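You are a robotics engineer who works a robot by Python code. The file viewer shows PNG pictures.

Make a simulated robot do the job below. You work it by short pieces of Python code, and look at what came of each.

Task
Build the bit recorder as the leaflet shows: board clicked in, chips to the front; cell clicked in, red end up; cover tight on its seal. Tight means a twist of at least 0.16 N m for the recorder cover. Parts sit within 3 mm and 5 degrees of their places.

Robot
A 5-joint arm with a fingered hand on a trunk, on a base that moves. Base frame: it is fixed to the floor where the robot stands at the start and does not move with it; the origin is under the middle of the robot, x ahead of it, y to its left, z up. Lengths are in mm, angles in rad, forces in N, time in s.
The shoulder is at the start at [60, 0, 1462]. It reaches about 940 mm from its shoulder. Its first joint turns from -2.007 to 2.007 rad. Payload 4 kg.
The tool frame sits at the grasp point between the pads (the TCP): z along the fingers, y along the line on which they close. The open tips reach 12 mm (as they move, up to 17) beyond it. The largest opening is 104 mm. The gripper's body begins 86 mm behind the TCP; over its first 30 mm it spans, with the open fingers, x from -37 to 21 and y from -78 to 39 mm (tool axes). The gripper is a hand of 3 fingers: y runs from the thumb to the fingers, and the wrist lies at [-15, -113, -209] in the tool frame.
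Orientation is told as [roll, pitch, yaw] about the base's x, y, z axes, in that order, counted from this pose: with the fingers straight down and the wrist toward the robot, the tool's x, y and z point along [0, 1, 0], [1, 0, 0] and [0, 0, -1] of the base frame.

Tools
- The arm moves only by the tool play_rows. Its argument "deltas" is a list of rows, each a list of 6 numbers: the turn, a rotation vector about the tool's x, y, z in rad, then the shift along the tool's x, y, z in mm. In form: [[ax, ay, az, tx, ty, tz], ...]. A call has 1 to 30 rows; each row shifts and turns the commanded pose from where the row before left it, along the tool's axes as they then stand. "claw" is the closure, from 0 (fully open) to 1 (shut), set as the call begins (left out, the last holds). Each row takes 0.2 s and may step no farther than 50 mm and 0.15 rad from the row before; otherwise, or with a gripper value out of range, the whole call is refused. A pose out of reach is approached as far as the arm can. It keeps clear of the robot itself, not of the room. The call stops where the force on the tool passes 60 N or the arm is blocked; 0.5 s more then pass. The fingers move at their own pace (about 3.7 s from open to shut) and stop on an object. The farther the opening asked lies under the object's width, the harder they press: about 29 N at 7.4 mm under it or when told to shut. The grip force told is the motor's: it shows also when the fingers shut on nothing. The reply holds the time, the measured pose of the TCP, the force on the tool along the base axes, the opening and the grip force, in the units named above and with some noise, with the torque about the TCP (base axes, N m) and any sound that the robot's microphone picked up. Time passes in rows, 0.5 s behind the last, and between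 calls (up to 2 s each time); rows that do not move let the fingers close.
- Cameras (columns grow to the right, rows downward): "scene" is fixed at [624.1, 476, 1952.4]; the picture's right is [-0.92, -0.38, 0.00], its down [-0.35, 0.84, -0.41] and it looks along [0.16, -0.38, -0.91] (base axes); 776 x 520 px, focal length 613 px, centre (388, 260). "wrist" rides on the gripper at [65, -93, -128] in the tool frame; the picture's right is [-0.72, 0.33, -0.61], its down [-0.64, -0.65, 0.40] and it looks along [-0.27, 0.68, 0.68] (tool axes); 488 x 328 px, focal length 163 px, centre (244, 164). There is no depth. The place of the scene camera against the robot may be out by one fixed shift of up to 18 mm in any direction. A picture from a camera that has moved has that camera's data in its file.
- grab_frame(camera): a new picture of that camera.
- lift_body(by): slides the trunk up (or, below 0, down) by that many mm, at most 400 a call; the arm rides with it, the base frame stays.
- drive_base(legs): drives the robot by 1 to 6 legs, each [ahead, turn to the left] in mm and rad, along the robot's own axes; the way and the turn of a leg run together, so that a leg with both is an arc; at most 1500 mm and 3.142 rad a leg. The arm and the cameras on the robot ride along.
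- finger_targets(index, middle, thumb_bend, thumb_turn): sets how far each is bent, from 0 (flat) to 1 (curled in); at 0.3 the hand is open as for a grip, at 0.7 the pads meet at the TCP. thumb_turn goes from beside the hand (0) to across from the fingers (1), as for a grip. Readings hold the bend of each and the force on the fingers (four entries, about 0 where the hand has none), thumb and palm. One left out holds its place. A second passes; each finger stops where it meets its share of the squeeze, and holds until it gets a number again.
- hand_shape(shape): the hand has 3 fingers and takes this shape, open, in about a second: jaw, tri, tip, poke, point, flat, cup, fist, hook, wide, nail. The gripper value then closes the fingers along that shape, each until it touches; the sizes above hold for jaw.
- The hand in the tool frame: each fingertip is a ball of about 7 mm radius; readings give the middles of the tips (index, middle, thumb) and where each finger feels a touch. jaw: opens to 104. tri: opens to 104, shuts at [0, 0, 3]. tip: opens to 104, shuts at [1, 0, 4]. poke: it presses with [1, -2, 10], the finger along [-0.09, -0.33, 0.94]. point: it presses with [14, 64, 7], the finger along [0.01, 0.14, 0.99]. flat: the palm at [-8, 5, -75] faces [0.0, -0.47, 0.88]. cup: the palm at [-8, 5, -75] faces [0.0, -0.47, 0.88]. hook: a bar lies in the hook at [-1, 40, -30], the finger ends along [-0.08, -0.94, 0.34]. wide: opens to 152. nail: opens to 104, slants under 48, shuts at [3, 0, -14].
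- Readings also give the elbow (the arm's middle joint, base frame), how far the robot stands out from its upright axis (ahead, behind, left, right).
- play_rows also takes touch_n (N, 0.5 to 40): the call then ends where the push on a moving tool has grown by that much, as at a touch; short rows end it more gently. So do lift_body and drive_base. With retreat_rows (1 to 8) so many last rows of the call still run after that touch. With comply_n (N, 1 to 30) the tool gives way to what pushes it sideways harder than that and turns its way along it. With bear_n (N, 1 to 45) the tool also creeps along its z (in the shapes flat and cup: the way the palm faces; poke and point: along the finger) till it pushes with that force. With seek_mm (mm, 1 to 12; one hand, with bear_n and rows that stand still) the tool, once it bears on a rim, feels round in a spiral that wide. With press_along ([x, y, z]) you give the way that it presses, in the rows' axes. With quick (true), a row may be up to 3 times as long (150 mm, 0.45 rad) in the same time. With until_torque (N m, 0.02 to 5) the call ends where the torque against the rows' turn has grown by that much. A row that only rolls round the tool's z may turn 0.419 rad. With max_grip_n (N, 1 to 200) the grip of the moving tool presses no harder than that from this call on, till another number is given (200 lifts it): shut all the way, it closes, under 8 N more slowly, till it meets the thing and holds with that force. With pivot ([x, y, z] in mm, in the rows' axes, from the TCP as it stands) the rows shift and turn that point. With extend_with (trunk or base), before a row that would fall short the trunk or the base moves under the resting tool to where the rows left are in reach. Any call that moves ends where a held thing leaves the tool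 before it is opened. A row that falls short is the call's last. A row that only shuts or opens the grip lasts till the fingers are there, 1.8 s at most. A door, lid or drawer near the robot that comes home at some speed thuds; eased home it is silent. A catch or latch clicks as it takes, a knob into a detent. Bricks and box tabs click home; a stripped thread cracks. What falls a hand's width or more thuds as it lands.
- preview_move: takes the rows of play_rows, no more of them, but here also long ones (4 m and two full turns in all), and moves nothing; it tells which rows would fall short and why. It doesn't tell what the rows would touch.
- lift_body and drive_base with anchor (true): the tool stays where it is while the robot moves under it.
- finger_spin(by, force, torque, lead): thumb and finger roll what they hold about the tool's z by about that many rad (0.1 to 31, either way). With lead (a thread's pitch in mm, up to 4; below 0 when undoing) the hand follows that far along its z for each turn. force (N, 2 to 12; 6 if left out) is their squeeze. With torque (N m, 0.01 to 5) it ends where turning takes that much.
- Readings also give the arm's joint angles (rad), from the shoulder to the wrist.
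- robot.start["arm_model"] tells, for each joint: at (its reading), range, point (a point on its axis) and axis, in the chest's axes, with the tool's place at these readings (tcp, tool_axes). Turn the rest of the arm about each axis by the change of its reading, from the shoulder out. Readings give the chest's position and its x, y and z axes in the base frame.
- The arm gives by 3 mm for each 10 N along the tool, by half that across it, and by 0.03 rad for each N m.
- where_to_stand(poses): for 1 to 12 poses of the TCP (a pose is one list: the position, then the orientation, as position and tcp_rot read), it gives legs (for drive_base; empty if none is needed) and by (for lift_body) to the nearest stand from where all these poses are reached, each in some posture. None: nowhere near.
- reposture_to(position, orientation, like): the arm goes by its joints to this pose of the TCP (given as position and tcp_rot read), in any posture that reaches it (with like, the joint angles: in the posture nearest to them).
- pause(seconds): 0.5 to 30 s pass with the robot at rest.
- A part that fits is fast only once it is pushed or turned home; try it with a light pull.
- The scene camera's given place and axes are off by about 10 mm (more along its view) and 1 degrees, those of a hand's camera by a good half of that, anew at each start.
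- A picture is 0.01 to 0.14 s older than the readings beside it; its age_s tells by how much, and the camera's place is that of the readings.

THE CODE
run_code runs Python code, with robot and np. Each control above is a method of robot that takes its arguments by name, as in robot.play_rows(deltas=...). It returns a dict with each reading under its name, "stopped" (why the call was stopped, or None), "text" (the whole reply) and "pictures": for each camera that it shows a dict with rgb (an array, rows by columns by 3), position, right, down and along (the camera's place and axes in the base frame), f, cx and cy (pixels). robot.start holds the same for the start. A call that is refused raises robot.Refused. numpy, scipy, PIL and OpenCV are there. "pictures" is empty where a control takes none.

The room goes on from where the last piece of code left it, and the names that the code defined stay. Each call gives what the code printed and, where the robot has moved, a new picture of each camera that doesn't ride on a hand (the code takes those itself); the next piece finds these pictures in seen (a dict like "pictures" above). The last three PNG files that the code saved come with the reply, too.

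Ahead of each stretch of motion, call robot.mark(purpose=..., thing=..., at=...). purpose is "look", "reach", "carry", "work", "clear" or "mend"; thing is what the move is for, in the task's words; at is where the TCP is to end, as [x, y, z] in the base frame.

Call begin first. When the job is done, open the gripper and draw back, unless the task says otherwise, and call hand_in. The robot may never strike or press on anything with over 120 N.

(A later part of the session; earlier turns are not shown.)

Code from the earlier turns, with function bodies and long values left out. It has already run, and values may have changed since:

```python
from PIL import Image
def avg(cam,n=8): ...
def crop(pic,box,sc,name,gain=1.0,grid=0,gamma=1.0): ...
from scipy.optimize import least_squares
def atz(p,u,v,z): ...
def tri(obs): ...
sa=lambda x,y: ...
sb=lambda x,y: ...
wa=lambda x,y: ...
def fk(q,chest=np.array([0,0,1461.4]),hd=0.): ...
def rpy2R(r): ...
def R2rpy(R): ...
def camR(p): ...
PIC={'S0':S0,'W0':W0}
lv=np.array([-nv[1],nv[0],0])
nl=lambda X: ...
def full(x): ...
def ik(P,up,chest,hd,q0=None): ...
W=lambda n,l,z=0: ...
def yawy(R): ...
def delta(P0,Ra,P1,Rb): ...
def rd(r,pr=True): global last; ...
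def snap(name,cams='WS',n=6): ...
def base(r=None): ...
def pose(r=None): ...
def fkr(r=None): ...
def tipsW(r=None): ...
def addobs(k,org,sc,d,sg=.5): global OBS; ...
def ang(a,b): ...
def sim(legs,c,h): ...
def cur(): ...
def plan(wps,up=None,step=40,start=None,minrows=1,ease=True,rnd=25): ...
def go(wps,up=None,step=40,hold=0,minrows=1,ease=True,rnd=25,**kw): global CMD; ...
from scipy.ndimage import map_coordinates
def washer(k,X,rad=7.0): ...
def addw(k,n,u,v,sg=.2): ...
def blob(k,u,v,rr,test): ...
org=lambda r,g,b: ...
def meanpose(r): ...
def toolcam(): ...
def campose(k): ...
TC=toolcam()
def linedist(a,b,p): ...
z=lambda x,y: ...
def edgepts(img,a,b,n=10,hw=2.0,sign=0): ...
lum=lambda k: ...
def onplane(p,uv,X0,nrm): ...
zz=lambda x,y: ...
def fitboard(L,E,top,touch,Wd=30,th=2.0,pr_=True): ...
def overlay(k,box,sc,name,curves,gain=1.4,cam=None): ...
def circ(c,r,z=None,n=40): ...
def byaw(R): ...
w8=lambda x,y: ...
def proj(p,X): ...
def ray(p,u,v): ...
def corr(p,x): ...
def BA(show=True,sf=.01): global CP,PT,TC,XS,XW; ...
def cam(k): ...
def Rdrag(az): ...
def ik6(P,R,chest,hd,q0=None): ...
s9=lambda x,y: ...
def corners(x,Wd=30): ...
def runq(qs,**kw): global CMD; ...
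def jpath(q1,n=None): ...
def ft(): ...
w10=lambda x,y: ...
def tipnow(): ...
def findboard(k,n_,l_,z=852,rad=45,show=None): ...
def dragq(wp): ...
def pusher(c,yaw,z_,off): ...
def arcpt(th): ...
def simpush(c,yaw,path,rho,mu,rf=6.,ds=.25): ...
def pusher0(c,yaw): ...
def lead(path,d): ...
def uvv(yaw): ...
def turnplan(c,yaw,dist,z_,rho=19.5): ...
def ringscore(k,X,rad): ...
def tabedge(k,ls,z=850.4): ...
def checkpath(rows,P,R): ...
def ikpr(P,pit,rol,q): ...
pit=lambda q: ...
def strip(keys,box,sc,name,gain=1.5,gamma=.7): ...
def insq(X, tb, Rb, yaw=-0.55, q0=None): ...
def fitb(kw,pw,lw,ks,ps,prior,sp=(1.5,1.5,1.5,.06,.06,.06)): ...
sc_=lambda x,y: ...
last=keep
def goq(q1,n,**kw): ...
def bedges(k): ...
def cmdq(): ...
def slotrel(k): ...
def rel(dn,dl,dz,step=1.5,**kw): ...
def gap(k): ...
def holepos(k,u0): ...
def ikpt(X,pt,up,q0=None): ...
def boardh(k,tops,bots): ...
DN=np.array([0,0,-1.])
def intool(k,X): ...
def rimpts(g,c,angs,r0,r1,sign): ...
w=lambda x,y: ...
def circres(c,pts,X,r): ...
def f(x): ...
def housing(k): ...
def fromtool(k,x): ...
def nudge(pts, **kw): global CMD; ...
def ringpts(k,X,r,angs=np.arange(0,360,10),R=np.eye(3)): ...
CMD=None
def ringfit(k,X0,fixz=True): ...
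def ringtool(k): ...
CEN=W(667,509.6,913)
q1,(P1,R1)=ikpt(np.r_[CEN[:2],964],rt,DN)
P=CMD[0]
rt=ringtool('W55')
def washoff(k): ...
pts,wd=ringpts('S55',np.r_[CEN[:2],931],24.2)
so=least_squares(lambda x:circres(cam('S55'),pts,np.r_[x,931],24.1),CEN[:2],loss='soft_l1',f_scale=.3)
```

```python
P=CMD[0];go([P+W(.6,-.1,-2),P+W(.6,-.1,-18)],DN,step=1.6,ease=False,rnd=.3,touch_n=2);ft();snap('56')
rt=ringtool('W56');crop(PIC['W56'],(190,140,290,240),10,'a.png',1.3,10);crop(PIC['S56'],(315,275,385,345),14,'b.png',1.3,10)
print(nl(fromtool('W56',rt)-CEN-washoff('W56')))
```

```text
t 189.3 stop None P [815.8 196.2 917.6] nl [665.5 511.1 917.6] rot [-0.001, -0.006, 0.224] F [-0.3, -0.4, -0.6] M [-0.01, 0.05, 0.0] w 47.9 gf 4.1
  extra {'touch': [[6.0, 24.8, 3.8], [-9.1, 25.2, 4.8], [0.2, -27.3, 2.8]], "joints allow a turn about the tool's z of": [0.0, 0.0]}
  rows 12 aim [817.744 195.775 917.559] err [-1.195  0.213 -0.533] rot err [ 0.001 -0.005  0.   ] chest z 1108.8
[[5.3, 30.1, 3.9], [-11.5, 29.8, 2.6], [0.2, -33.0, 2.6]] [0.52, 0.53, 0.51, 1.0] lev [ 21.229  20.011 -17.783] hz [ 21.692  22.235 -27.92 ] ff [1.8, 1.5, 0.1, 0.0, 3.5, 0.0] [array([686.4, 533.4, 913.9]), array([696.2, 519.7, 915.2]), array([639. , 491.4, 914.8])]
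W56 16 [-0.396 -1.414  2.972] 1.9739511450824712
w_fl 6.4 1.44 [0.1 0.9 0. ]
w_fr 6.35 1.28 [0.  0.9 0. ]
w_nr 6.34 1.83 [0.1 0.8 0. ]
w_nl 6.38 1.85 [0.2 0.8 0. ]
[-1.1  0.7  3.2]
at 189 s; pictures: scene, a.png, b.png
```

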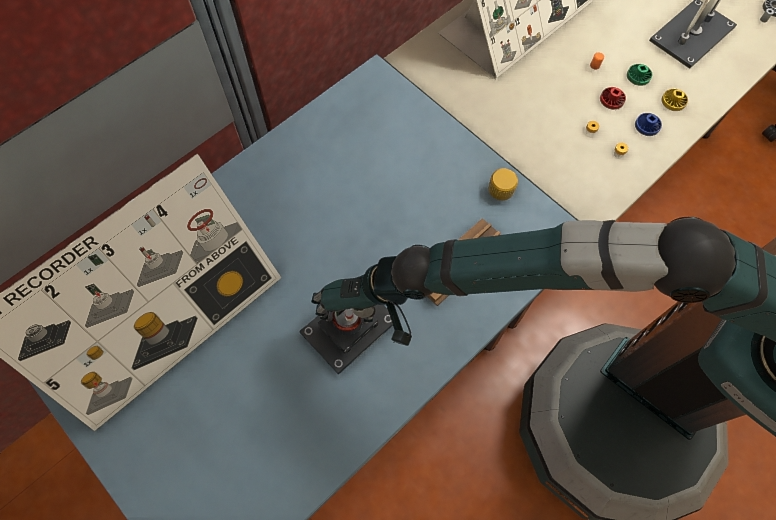

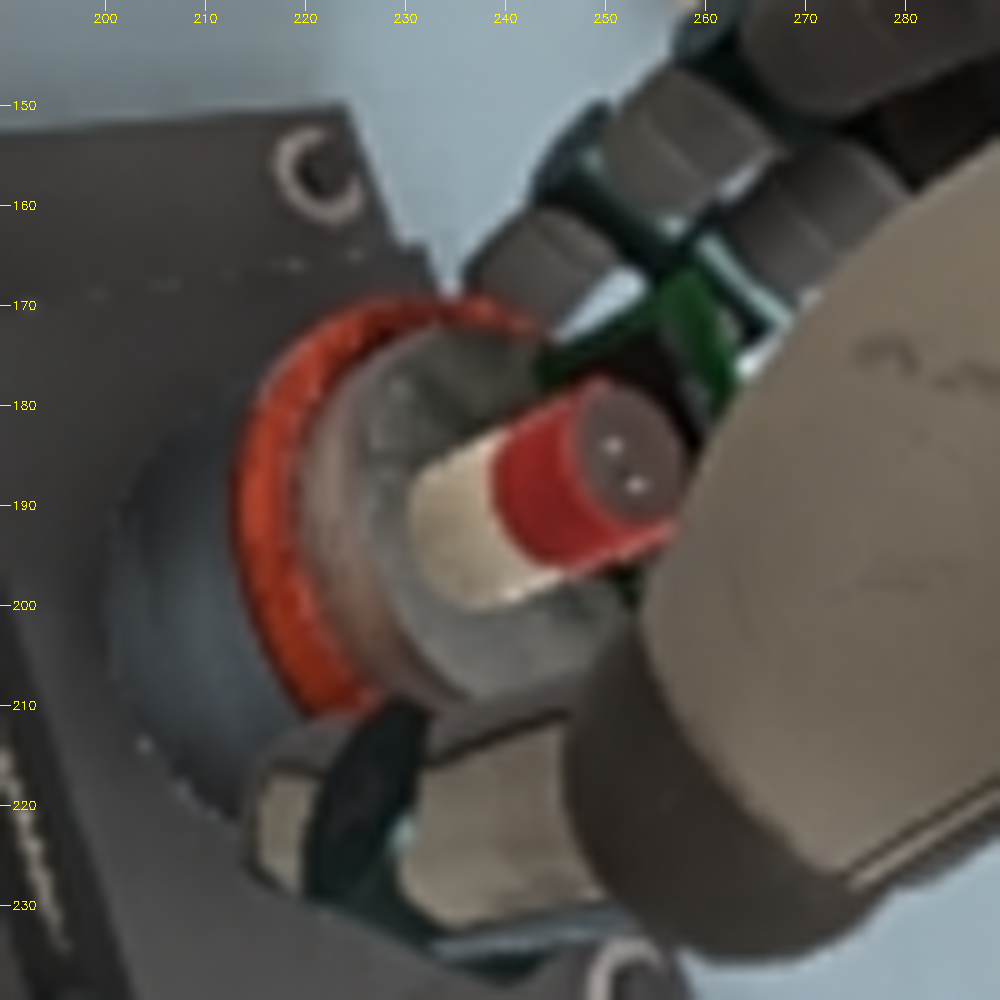

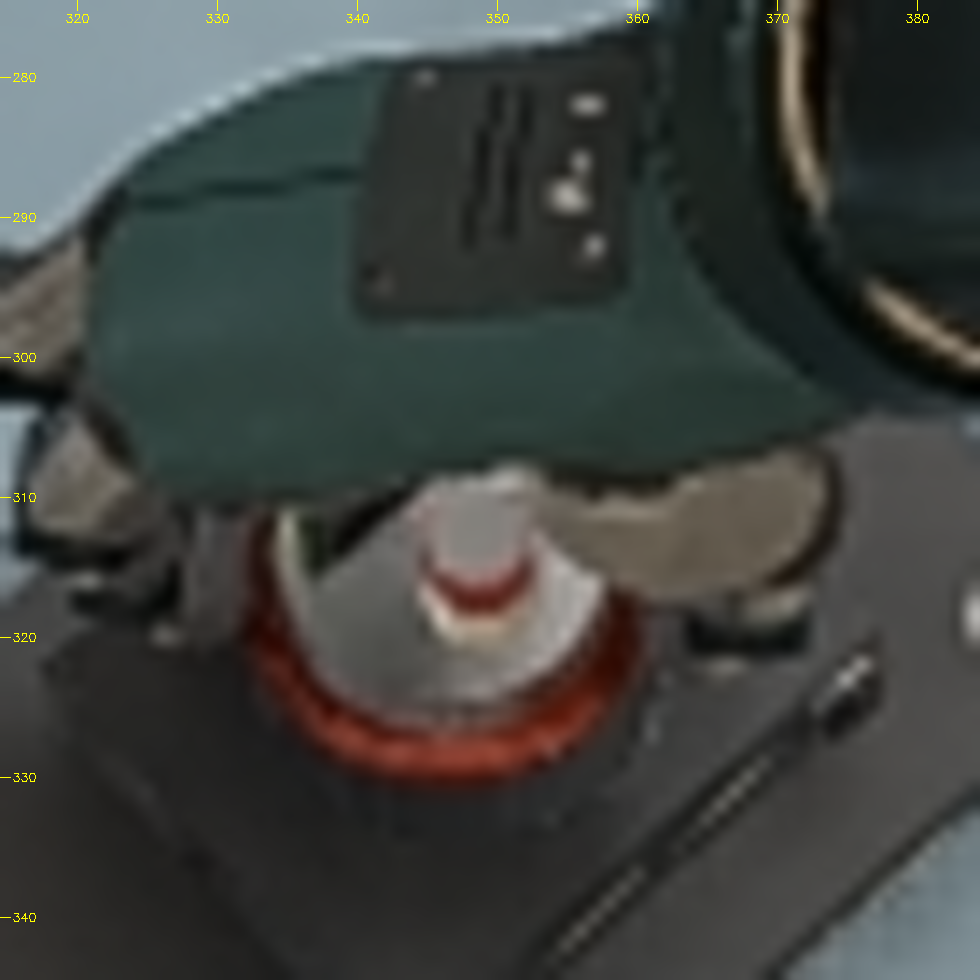

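```python
robot.mark(purpose='clear',thing='seal',at=(CMD[0]+[0,0,55]).tolist())
rd(robot.play_rows(deltas=[[0]*6],claw=.28))
rel(0,0,55,step=14);snap('57','W')
CV=PT['cover'].copy();print(nl(CV));robot.mark(purpose='reach',thing='cover',at=(CV-[0,0,8]).tolist())
go([CV+[0,0,75]+120*lv,CV+[0,0,45]],DN,step=38,rnd=60);snap('58')
crop(PIC['W57'],(170,160,260,250),11,'a.png',1.3,10);crop(PIC['W58'],(170,150,280,260),9,'b.png',1.3,10);crop(PIC['S58'],(315,275,385,345),14,'c.png',1.3,10)
```

```text
t 190.5 stop None P [815.7 196.3 917.6] nl [665.3 511.1 917.6] rot [-0.001, -0.006, 0.224] F [0.1, -0.3, -0.2] M [0.01, -0.01, 0.0] w 77.5 gf 0.0
  extra {'mean force': [0.09, -0.25, 0.12], "joints allow a turn about the tool's z of": [0.0, 0.0]}
t 191.8 stop None P [817.7 196.4 974.5] nl [667.1 512.  974.5] rot [-0.001, -0.006, 0.224] F [-0.1, 0.0, -0.1] M [0.01, -0.01, 0.01] w 77.6 gf 0.1
  extra {"joints allow a turn about the tool's z of": [0.0, 0.0]}
  rows 4 aim [817.744 195.775 972.559] err [-0.155  0.382  0.758] rot err [ 0.001 -0.005  0.   ] chest z 1108.8
[666.9  76.5 888.8]
t 195.2 stop None P [ 641.3 -200.   933.9] nl [667.2  78.1 933.9] rot [0.003, -0.004, -0.423] F [-0.5, -0.1, 0.1] M [0.0, -0.05, 0.0] w 77.6 gf 0.0
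  extra {"joints allow a turn about the tool's z of": [0.0, 0.0]}
  rows 15 aim [ 640.383 -201.422  933.815] err [ 0.759  1.547 -0.551] rot err [ 0.001 -0.005 -0.001] chest z 1108.9
at 195 s; pictures: scene, a.png, b.png, c.png
```

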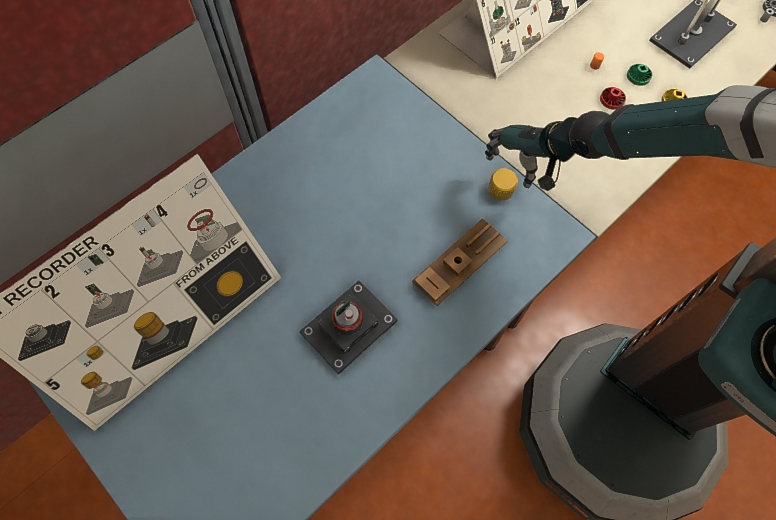

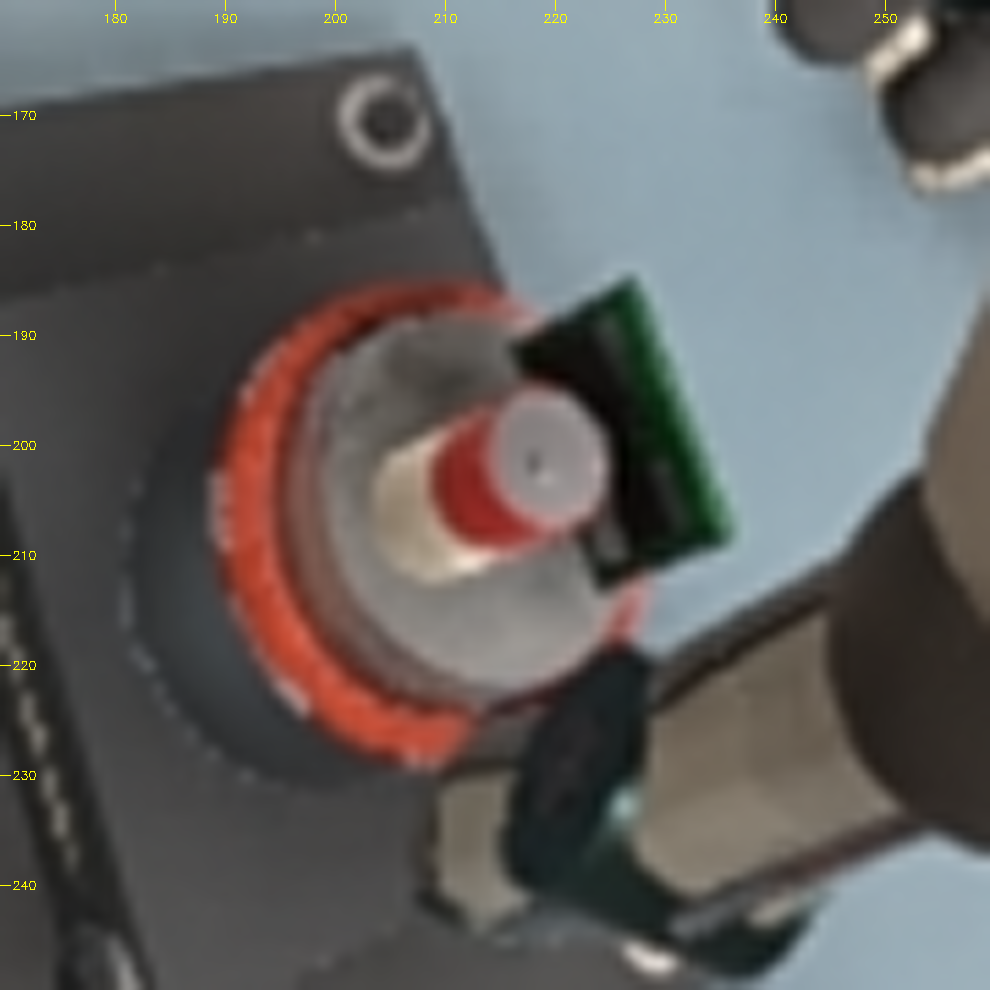

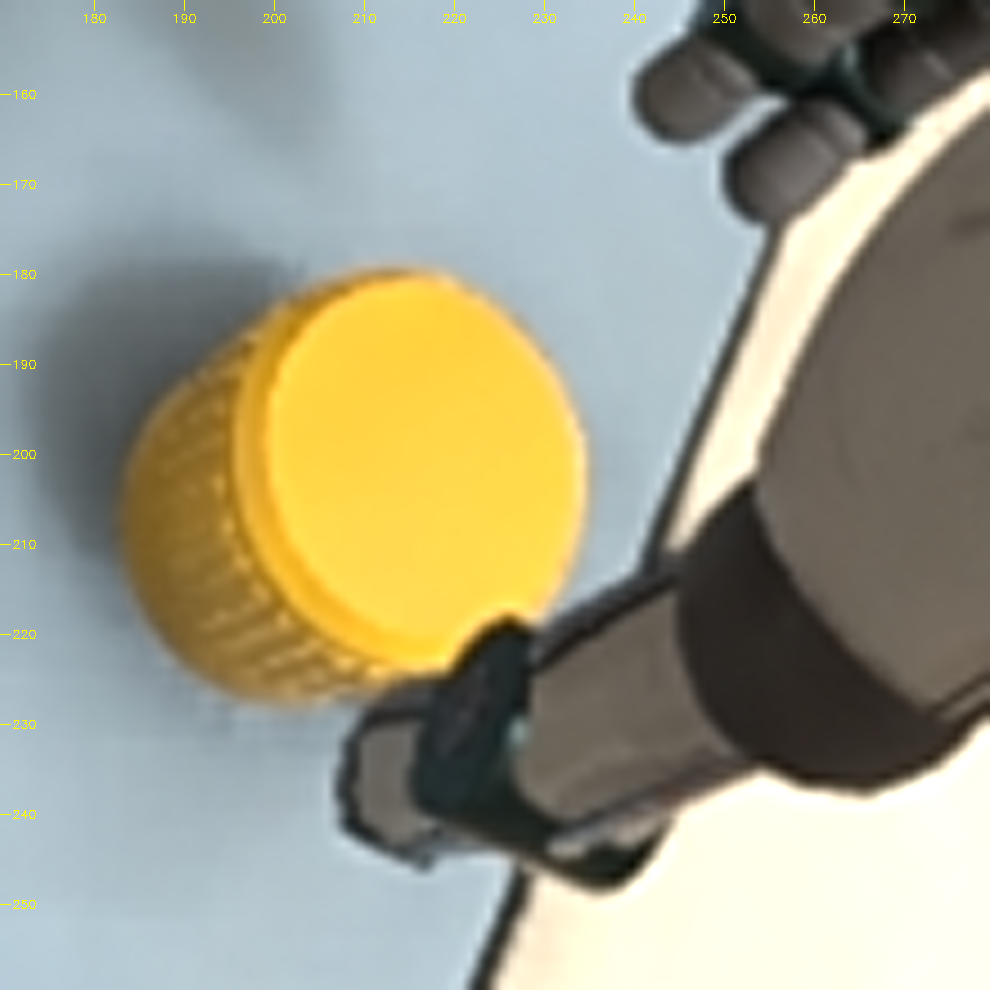

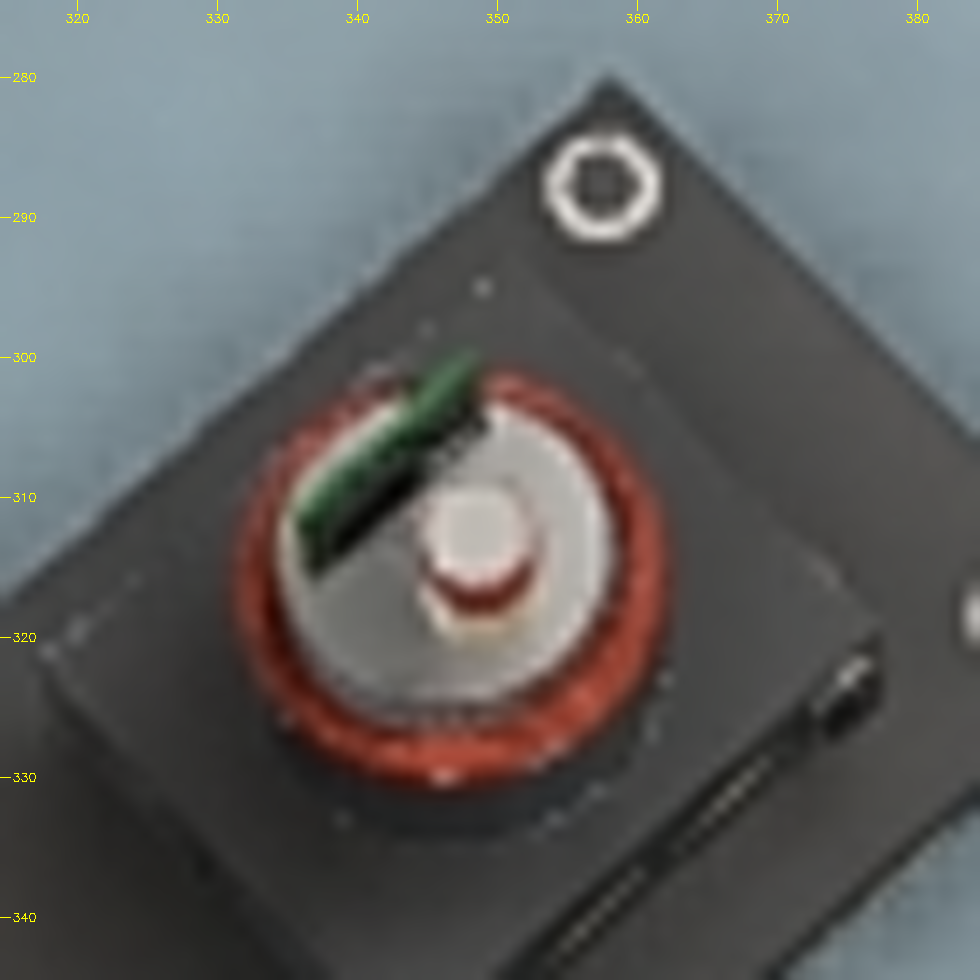

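```python
def silh(k,X,rad=45):
    im=PIC[k]['rgb'];yl=(im[...,0]-im[...,2])/(im.sum(2)+20);c=cam(k);u0=proj(c,X);sc=c['f']/np.linalg.norm(X-c['position']);out=[]
    for t in np.radians(np.arange(0,360,8)):
        d=np.array([np.cos(t),np.sin(t)]);rr=np.arange(15*sc,rad*sc*1.3,.05);uv=u0+rr[:,None]*d;pr=map_coordinates(yl,(uv-.5)[:,::-1].T,order=1);i=np.argmax(pr<.14)
        j=min(i+50,len(rr)-1);out.append((*uv[i],map_coordinates(im.mean(2),(uv[j:j+1]-.5)[:,::-1].T,order=1)[0]))
    return np.array(out)
def covres(k,pts,B,ax,H,r,c=None):
    c=c or cam(k);e1=np.cross(ax,[1,0,0]);e1/=np.linalg.norm(e1);e2=np.cross(ax,e1);a=np.linspace(0,2*np.pi,90,endpoint=False);rg=np.cos(a)[:,None]*e1+np.sin(a)[:,None]*e2
    X=np.vstack([B+r*rg,B+ax*(H-3)+r*rg,B+ax*H+(r-2.5)*rg]);uv=proj(c,X)
    from scipy.spatial import ConvexHull
    eq=ConvexHull(uv).equations;return (pts[:,:2]@eq[:,:2].T+eq[:,2]).max(1)
Z=np.array([0,0,1.]);SP={}
for k in('W58','W37','S0','W4'):
    p=silh(k,CV-[0,0,18]);SP[k]=p[p[:,2]>65];print(k,len(SP[k]))
so=least_squares(lambda x:np.concatenate([covres(k,SP[k],np.r_[x[:2]+x[4+2*i:6+2*i],850.5],Z,x[2],x[3]) for i,k in enumerate(SP)]+[x[4:]*.5]),np.r_[CV[:2],37,27,np.zeros(8)],loss='soft_l1',f_scale=.3,diff_step=1e-5)
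print(so.cost,so.x);CB=np.r_[so.x[:2],850.5];HC,RC=so.x[2:4];print(nl(CB))
q1,(P1,R1)=ikpt(CB+[0,0,HC-11],np.array([-1.5,0,3.5]),DN)
go([P1],DN,step=9,touch_n=4);ft();snap('59','W');crop(PIC['W59'],(190,140,290,240),10,'a.png',1.1,10)
```

```text
W58 32
W37 45
S0 45
W4 45
5.77008173333031 [ 641.655 -201.066   40.204   26.776    1.908   -0.002    0.083   -0.694   -0.166    0.629   -0.876    0.022]
[668.   77.3 850.5]
t 197.6 stop None P [ 643.  -199.7  882. ] nl [668.6  79.1 882. ] rot [0.001, -0.001, -0.423] F [-0.4, 0.4, -0.1] M [-0.04, -0.01, -0.03] w 77.6 gf 0.0
  extra {"joints allow a turn about the tool's z of": [0.0, 0.0]}
  rows 8 aim [ 642.265 -199.695  883.204] err [ 0.481 -0.439 -1.726] rot err [ 0.001 -0.002 -0.004] chest z 1108.9
[[6.7, 44.9, 4.0], [-10.8, 43.6, 3.8], [0.2, -45.6, 2.5]] [0.41, 0.42, 0.39, 0.99] lev [ 30.215  29.274 -25.446] hz [ 33.452  32.534 -37.922] ff [0.1, 0.1, 0.0, 0.0, 0.0, 0.0] [array([713.6,  85.6, 878.1]), array([712.2,  68.1, 878.2]), array([623. ,  79.5, 879.5])]
at 198 s; pictures: scene, a.png
```

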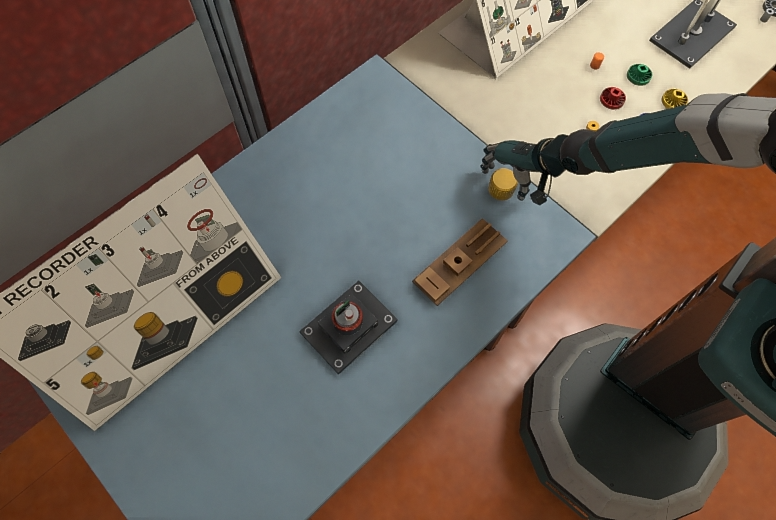

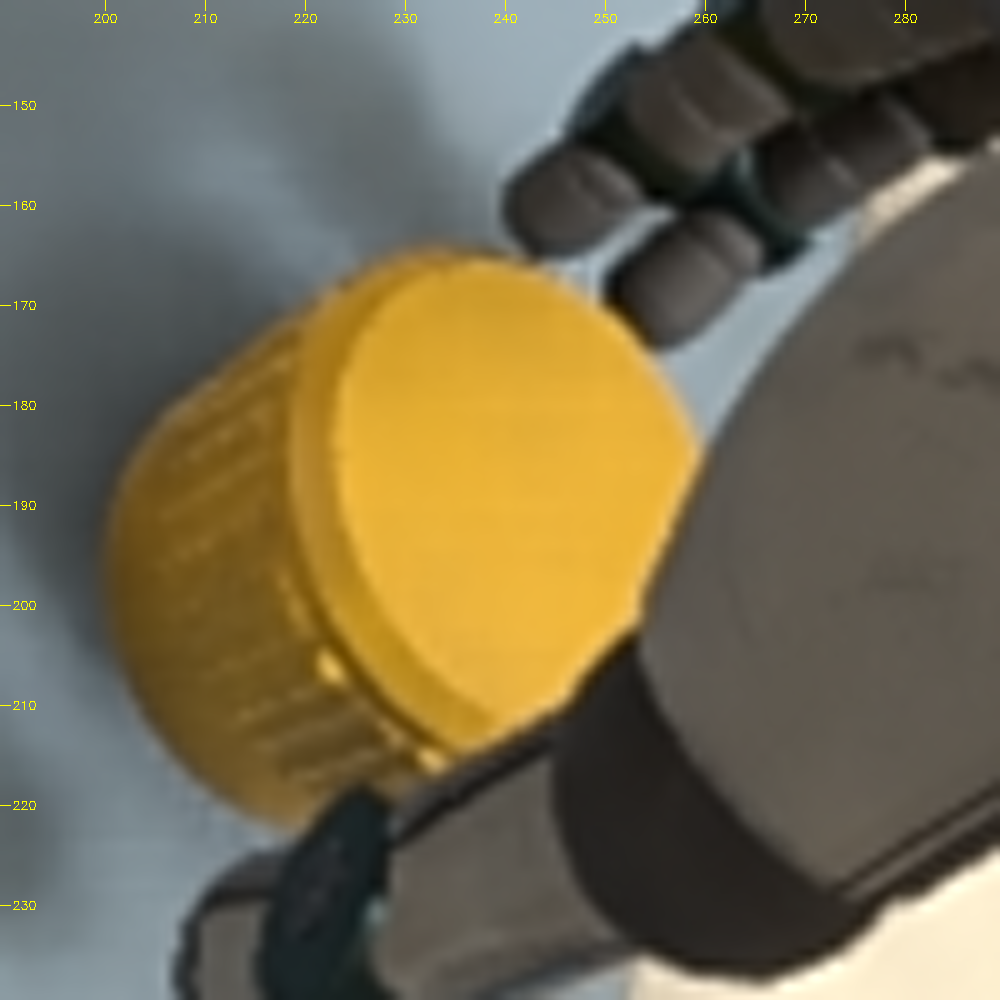

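```python
rd(robot.play_rows(deltas=[[0]*6]*5,claw=1.0,max_grip_n=7));ft()
if last['finger forces'][4]<4: rd(robot.pause(seconds=.6));ft()
assert last['finger forces'][4]>4
cvb=np.array([-1.5,-1,32.]);q1,(P1,R1)=ikpt(np.r_[CEN[:2],959],cvb,DN)
robot.mark(purpose='carry',thing='cover',at=(P1-[0,0,38]).tolist())
rel(0,0,12,step=6);assert last['stopped'] is None;P=CMD[0]
go([P+[0,0,35]+25*lv,P1-85*lv+[0,0,6],P1],DN,step=34,rnd=50);ft();snap('60')
crop(PIC['W60'],(180,150,280,250),10,'a.png',1.2,10);crop(PIC['S60'],(315,275,385,345),14,'b.png',1.3,10)
def covtool(k):
    CP['WT']=TC;PIC['WT']=PIC[k];p=silh('WT',np.array([-1.5,-1,12.]));del CP['WT'],PIC['WT']
    p=p[~((p[:,1]>207)&(p[:,0]>215))&~((p[:,0]>251)&(p[:,1]>182))]
    def un(x): ax=np.array([x[3],x[4],-1]);return x[:3],ax/np.linalg.norm(ax)
    so=least_squares(lambda x:np.r_[covres(k,p,*un(x),HC,RC,TC)/.3,(x[2]-32)/1,x[3:]/.04],[-1.5,-1,32,0.001,0.001],loss='soft_l1',f_scale=1)
    print(k,len(p),so.cost,so.x[:3],np.degrees(so.x[3:]),'sd',np.sqrt(np.diag(np.linalg.inv(so.jac.T@so.jac))));return un(so.x)
covtool('W59');cvb,cva=covtool('W60');print(nl(fromtool('W60',cvb)-CEN-washoff('W60')))
```

```text
t 200.0 stop None P [ 641.9 -199.9  882.4] nl [667.7  78.5 882.4] rot [0.002, -0.001, -0.423] F [-0.2, -0.8, 0.1] M [-0.02, -0.02, 0.01] w 47.0 gf 6.8
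  extra {'mean force': [-0.11, -0.33, 0.2], 'touch': [[5.8, 24.9, 4.2], [-8.5, 23.6, 4.0], [-0.3, -27.4, 3.2]], "joints allow a turn about the tool's z of": [0.0, 0.0]}
[[6.3, 29.3, 4.3], [-11.3, 28.4, 4.1], [-0.3, -33.6, 3.6]] [0.52, 0.53, 0.52, 1.0] lev [ 21.067  20.367 -17.346] hz [ 20.812  20.214 -29.001] ff [4.5, 2.4, 0.1, 0.0, 6.6, 0.0] [array([697. ,  84.7, 878.1]), array([696.1,  67.1, 878.3]), array([634.1,  78.3, 878.8])]
t 200.9 stop None P [ 642.  -200.2  895.7] nl [667.9  78.2 895.7] rot [0.001, -0.001, -0.423] F [0.5, 0.2, -0.8] M [-0.03, 0.01, -0.01] w 46.9 gf 7.3
  extra {'touch': [[5.9, 25.6, 4.4], [-7.7, 24.2, 4.6], [0.1, -26.6, 3.5]], "joints allow a turn about the tool's z of": [0.0, 0.0]}
  rows 3 aim [ 642.265 -199.695  895.204] err [ 0.085 -0.752 -0.605] rot err [ 0.001 -0.002 -0.004] chest z 1108.9
t 204.9 stop None P [815.8 196.3 991.2] nl [665.4 511.1 991.2] rot [0.001, -0.003, 0.221] F [-0.4, -0.6, -0.4] M [0.02, 0.0, 0.0] w 46.1 gf 6.7
  extra {'touch': [[6.1, 25.3, 4.2], [-7.5, 24.5, 4.3], [0.4, -27.2, 3.1]], "joints allow a turn about the tool's z of": [0.0, 0.0]}
  rows 17 aim [817.249 195.934 991.   ] err [-1.337 -0.007 -0.481] rot err [ 0.002 -0.004 -0.002] chest z 1108.9
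[[6.3, 29.3, 4.3], [-11.3, 28.4, 4.1], [-0.3, -33.6, 3.6]] [0.52, 0.53, 0.53, 1.0] lev [ 21.067  20.367 -17.346] hz [ 20.812  20.214 -29.001] ff [4.4, 2.1, 0.0, 0.0, 6.4, 0.0] [array([685.2, 533.7, 987. ]), array([695. , 519. , 987.2]), array([638.7, 490.9, 987.5])]
W59 26 12.784860134029758 [ 0.353  1.028 31.979] [ 0.798 -1.106] sd [0.248 0.482 0.518 0.014 0.034]
W60 26 50.05681939492005 [ 2.94  -3.55  28.076] [-2.514 -0.787] sd [0.333 0.488 0.662 0.019 0.032]
w_fl 6.27 1.76 [ 2.1 -0.3  0. ]
w_fr 6.37 1.9 [ 1.9 -0.5  0. ]
w_nr 6.26 1.97 [ 1.5 -0.5  0. ]
w_nl 6.28 2.05 [ 1.9 -0.4  0. ]
[-6.8  1.6 51.4]
at 205 s; pictures: scene, a.png, b.png
```

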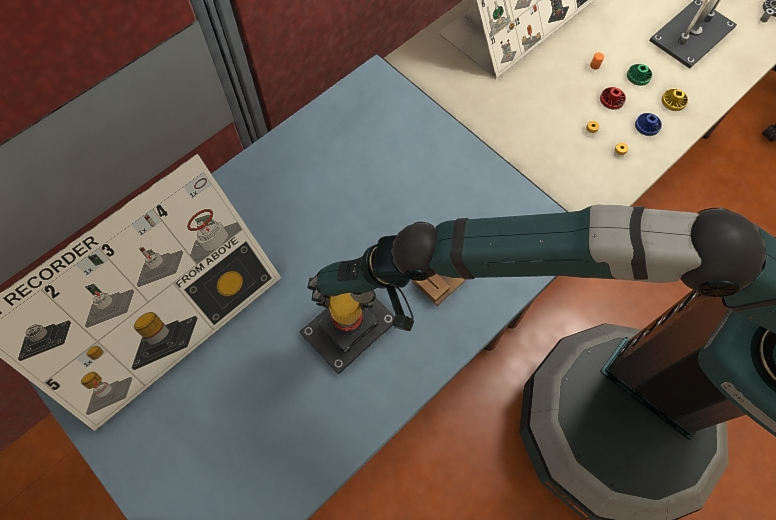

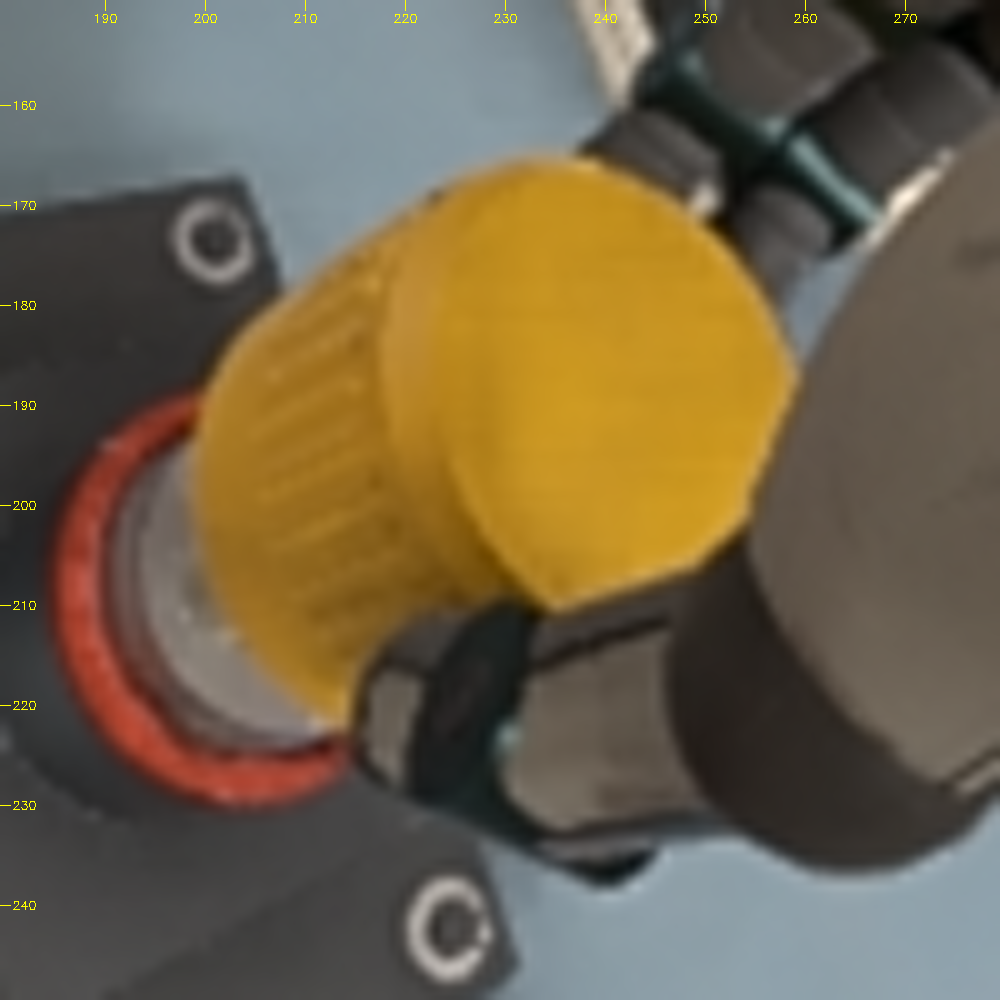

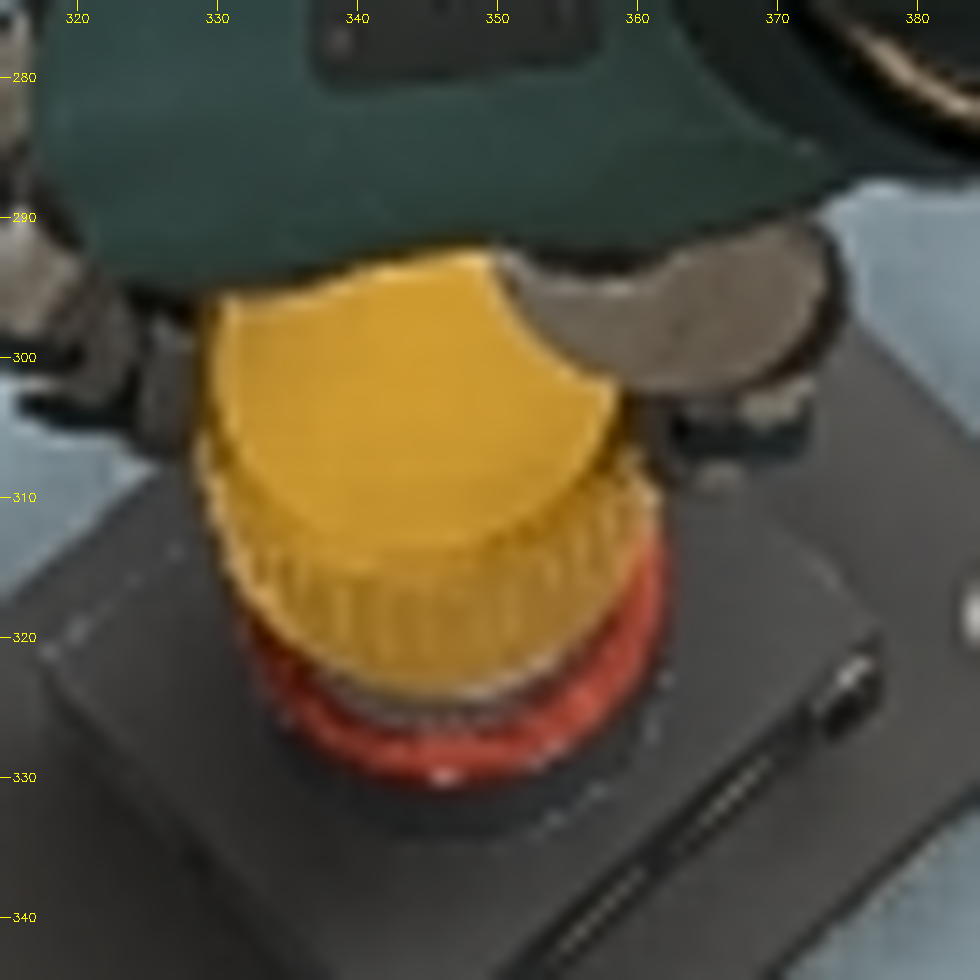

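```python
def silh(k,X,rad=45):
    im=PIC[k]['rgb'];yl=im[...,1]-im[...,2];c=cam(k);u0=proj(c,X);sc=c['f']/np.linalg.norm(X-c['position']);out=[]
    for t in np.radians(np.arange(0,360,6)):
        d=np.array([np.cos(t),np.sin(t)]);rr=np.arange(12*sc,rad*sc*1.3,.05);uv=u0+rr[:,None]*d;pr=map_coordinates(yl,(uv-.5)[:,::-1].T,order=3);i=np.argmax(pr<28)
        a,b=max(i-40,0),min(i+40,len(rr)-1);th=(pr[a]+pr[b])/2;i=a+np.argmax(pr[a:]<th);out.append((*uv[i],100))
    return np.array(out)
covtool('W59');cvb,cva=covtool('W60');wo=washoff('W60');print(nl(fromtool('W60',cvb)-CEN-wo),nl(fromtool('W60',cvb+40*cva)-CEN-wo))
def covscene(k,zb):
    p=silh(k,np.r_[CEN[:2],zb+15]);v0=proj(cam(k),np.r_[CEN[:2],zb+15])[1];p=p[p[:,1]>v0+1]
    so=least_squares(lambda x:covres(k,p,np.r_[x,zb],Z,HC,RC)/.3,CEN[:2],loss='soft_l1');print(k,len(p),so.cost,nl(np.r_[so.x,zb]-CEN))
covscene('S60',959)
```

```text
W59 36 37.75242119469063 [-0.247  1.478 32.448] [ 1.503 -2.159] sd [0.185 0.477 0.522 0.015 0.039]
W60 35 34.38437848184589 [ 1.281 -1.502 31.314] [-0.738 -1.034] sd [0.207 0.447 0.435 0.013 0.032]
w_fl 6.27 1.76 [ 2.1 -0.3  0. ]
w_fr 6.37 1.9 [ 1.9 -0.5  0. ]
w_nr 6.26 1.97 [ 1.5 -0.5  0. ]
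w_nl 6.28 2.05 [ 1.9 -0.4  0. ]
[-4.2  1.5 48.2] [-4.6  0.5 88.1]
S60 29 13.471229065090487 [-3.1  1.4 46. ]
at 205 s; pictures: none, as the robot has not moved
```

```python
P=CMD[0];go([P+W(3.3,-1.2,-5),P+W(3.3,-1.2,-30)],DN,step=4,ease=False,rnd=1,touch_n=2.5);ft();snap('61')
crop(PIC['W61'],(180,150,280,250),10,'a.png',1.2,10);crop(PIC['S61'],(315,275,385,345),14,'b.png',1.3,10)
cvb,cva=covtool('W61');wo=washoff('W61');print(nl(fromtool('W61',cvb)-CEN-wo),nl(fromtool('W61',np.array([.3,-1.7,32]))-CEN-wo));covscene('S61',930)
```

```text
t 206.9 stop None P [818.7 193.3 961.6] nl [669.3 509.6 961.6] rot [-0.001, -0.005, 0.219] F [1.5, 0.3, -1.4] M [0.02, 0.0, -0.02] w 46.1 gf 6.6
  extra {'touch': [[6.2, 24.9, 4.5], [-8.4, 23.9, 4.7], [-0.2, -27.0, 3.2]], "joints allow a turn about the tool's z of": [0.0, 0.0]}
  rows 8 aim [819.776 193.496 961.   ] err [-0.721 -0.584 -0.249] rot err [ 0.    -0.005 -0.001] chest z 1108.9
[[6.3, 29.3, 4.3], [-11.3, 28.4, 4.1], [-0.3, -33.6, 3.6]] [0.52, 0.53, 0.53, 1.0] lev [ 21.067  20.367 -17.346] hz [ 20.812  20.214 -29.001] ff [4.4, 2.0, 0.1, 0.1, 6.5, 0.0] [array([689.1, 532.1, 957.4]), array([698.9, 517.4, 957.7]), array([642.5, 489.3, 957.8])]
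W61 35 36.0660408392133 [ 1.697 -1.796 30.951] [-1.172 -1.359] sd [0.21  0.517 0.484 0.014 0.035]
w_fl 6.26 1.73 [-0.9 -0.5  0. ]
w_fr 6.34 1.96 [-0.4 -0.2  0. ]
w_nr 6.33 1.93 [-0.5 -0.4  0. ]
w_nl 6.3 1.8 [-0.5 -0.6  0. ]
[ 0.8  1.  17.9] [ 1.8 -0.1 16.8]
S61 29 14.314302551124555 [ 1.1  0.9 17. ]
at 207 s; pictures: scene, a.png, b.png
```

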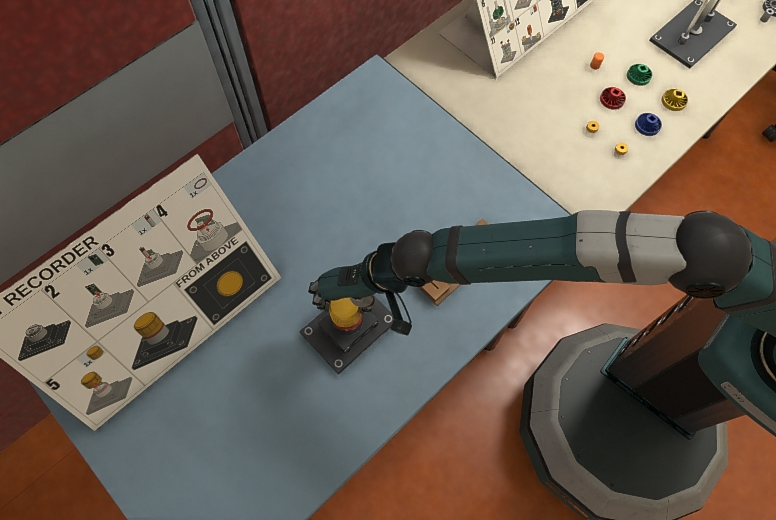

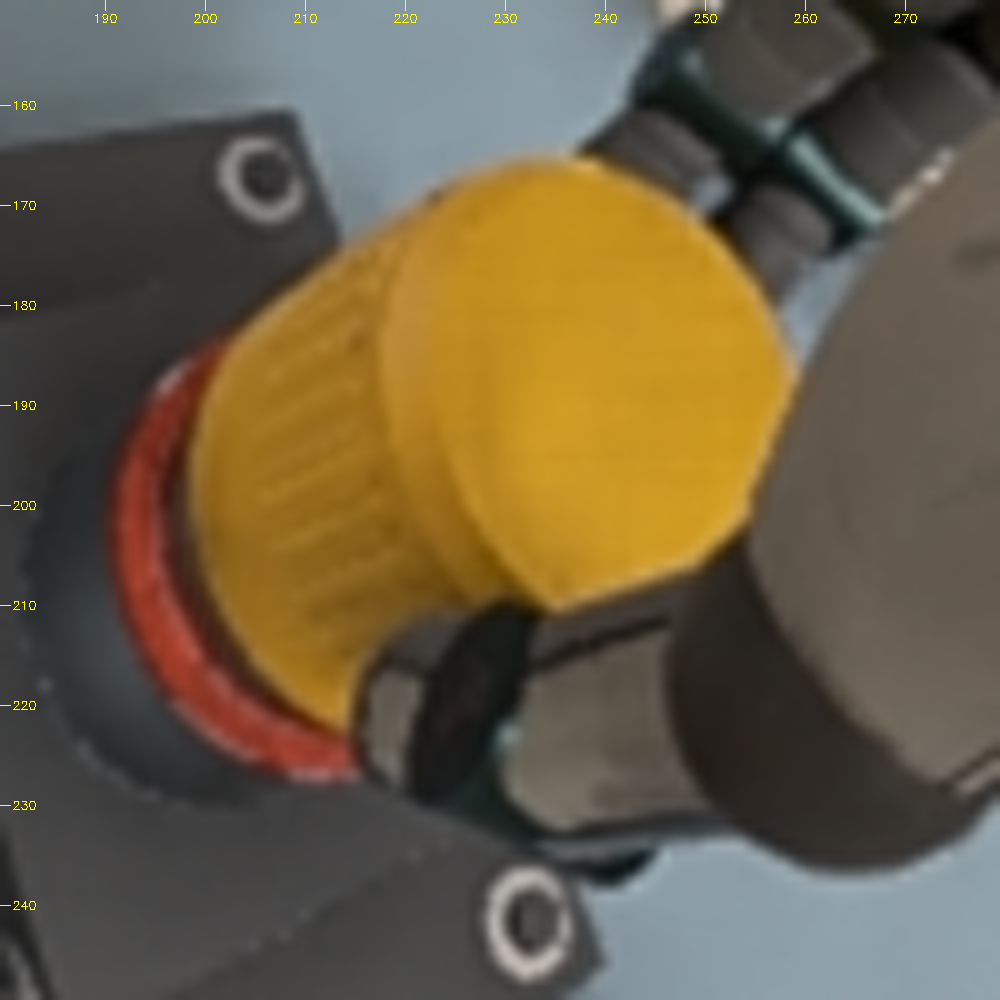

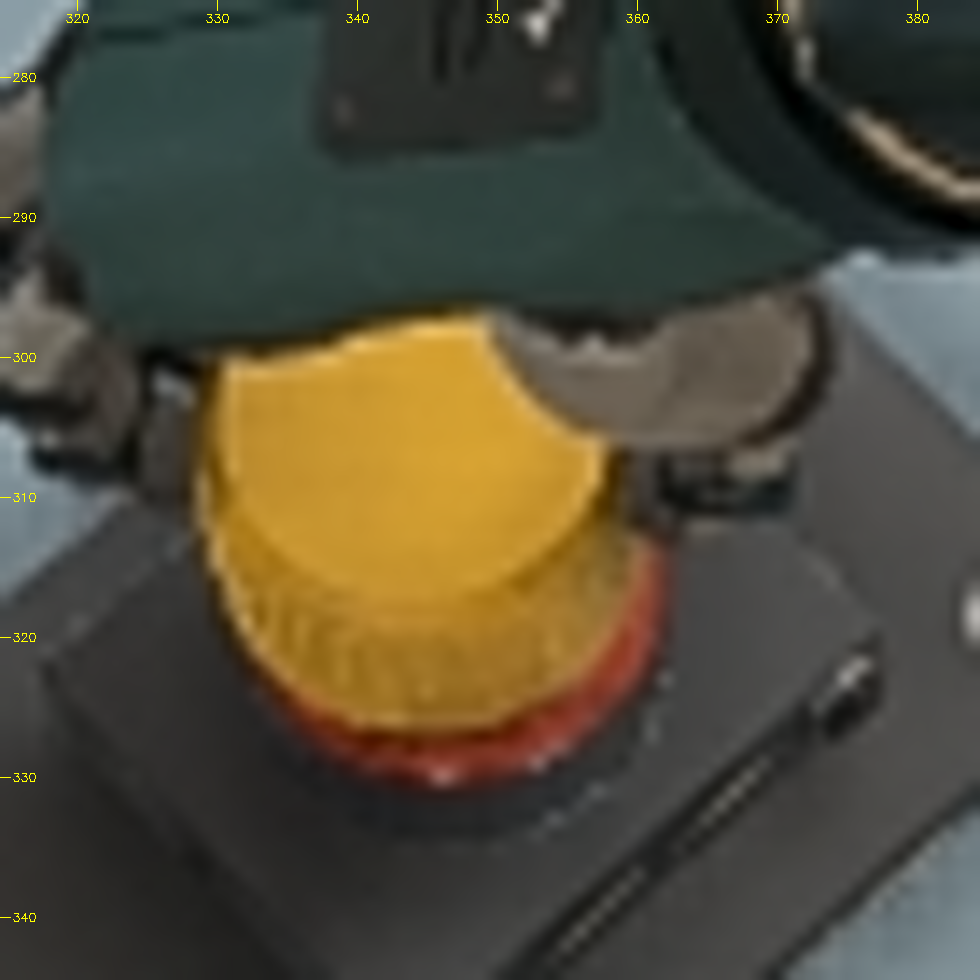

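```python
import inspect
snap('62')
crop(PIC['W62'],(130,90,330,290),5,'a.png')
crop(PIC['S62'],(300,250,400,350),10,'b.png')
Image.fromarray(PIC['S62']['rgb'].astype(np.uint8)).save('c.png')
print(robot.start['arm_model'])
```

```text
{'at': [0.56671, 1.62159, 0.0, 2.39948, 0.0, -2.0101, 0.04974], 'range': [[-1.95477, 1.95477], [-0.31416, 2.70526], [0.0, 0.0], [0.03491, 2.56563], [0.0, 0.0], [-2.00713, 2.00713], [-3.00197, 3.00197]], 'point': [[60.0, 0.0, -99.9], [60.0, 0.0, 0.1], [145.8, -54.6, -5.1], [344.3, -181.0, -54.5], [290.7, -146.8, -155.6], [133.9, -47.1, -309.4], [187.4, -81.1, -339.2]], 'axis': [[0.0, 0.0, -1.0], [0.5369, 0.8437, 0.0], [0.0, 0.0, 0.0], [0.5369, 0.8437, 0.0], [0.0, 0.0, 0.0], [0.5369, 0.8437, 0.0], [0.7633, -0.4857, -0.4261]], 'slides': [False, False, False, False, False, False, False], 'tcp': [310.2, -139.3, -440.9], 'tool_axes': [[0.554, 0.8313, 0.045], [0.7248, -0.5082, 0.4652], [0.4096, -0.2251, -0.8841]]}
at 207 s; pictures: a.png, b.png, c.png
```

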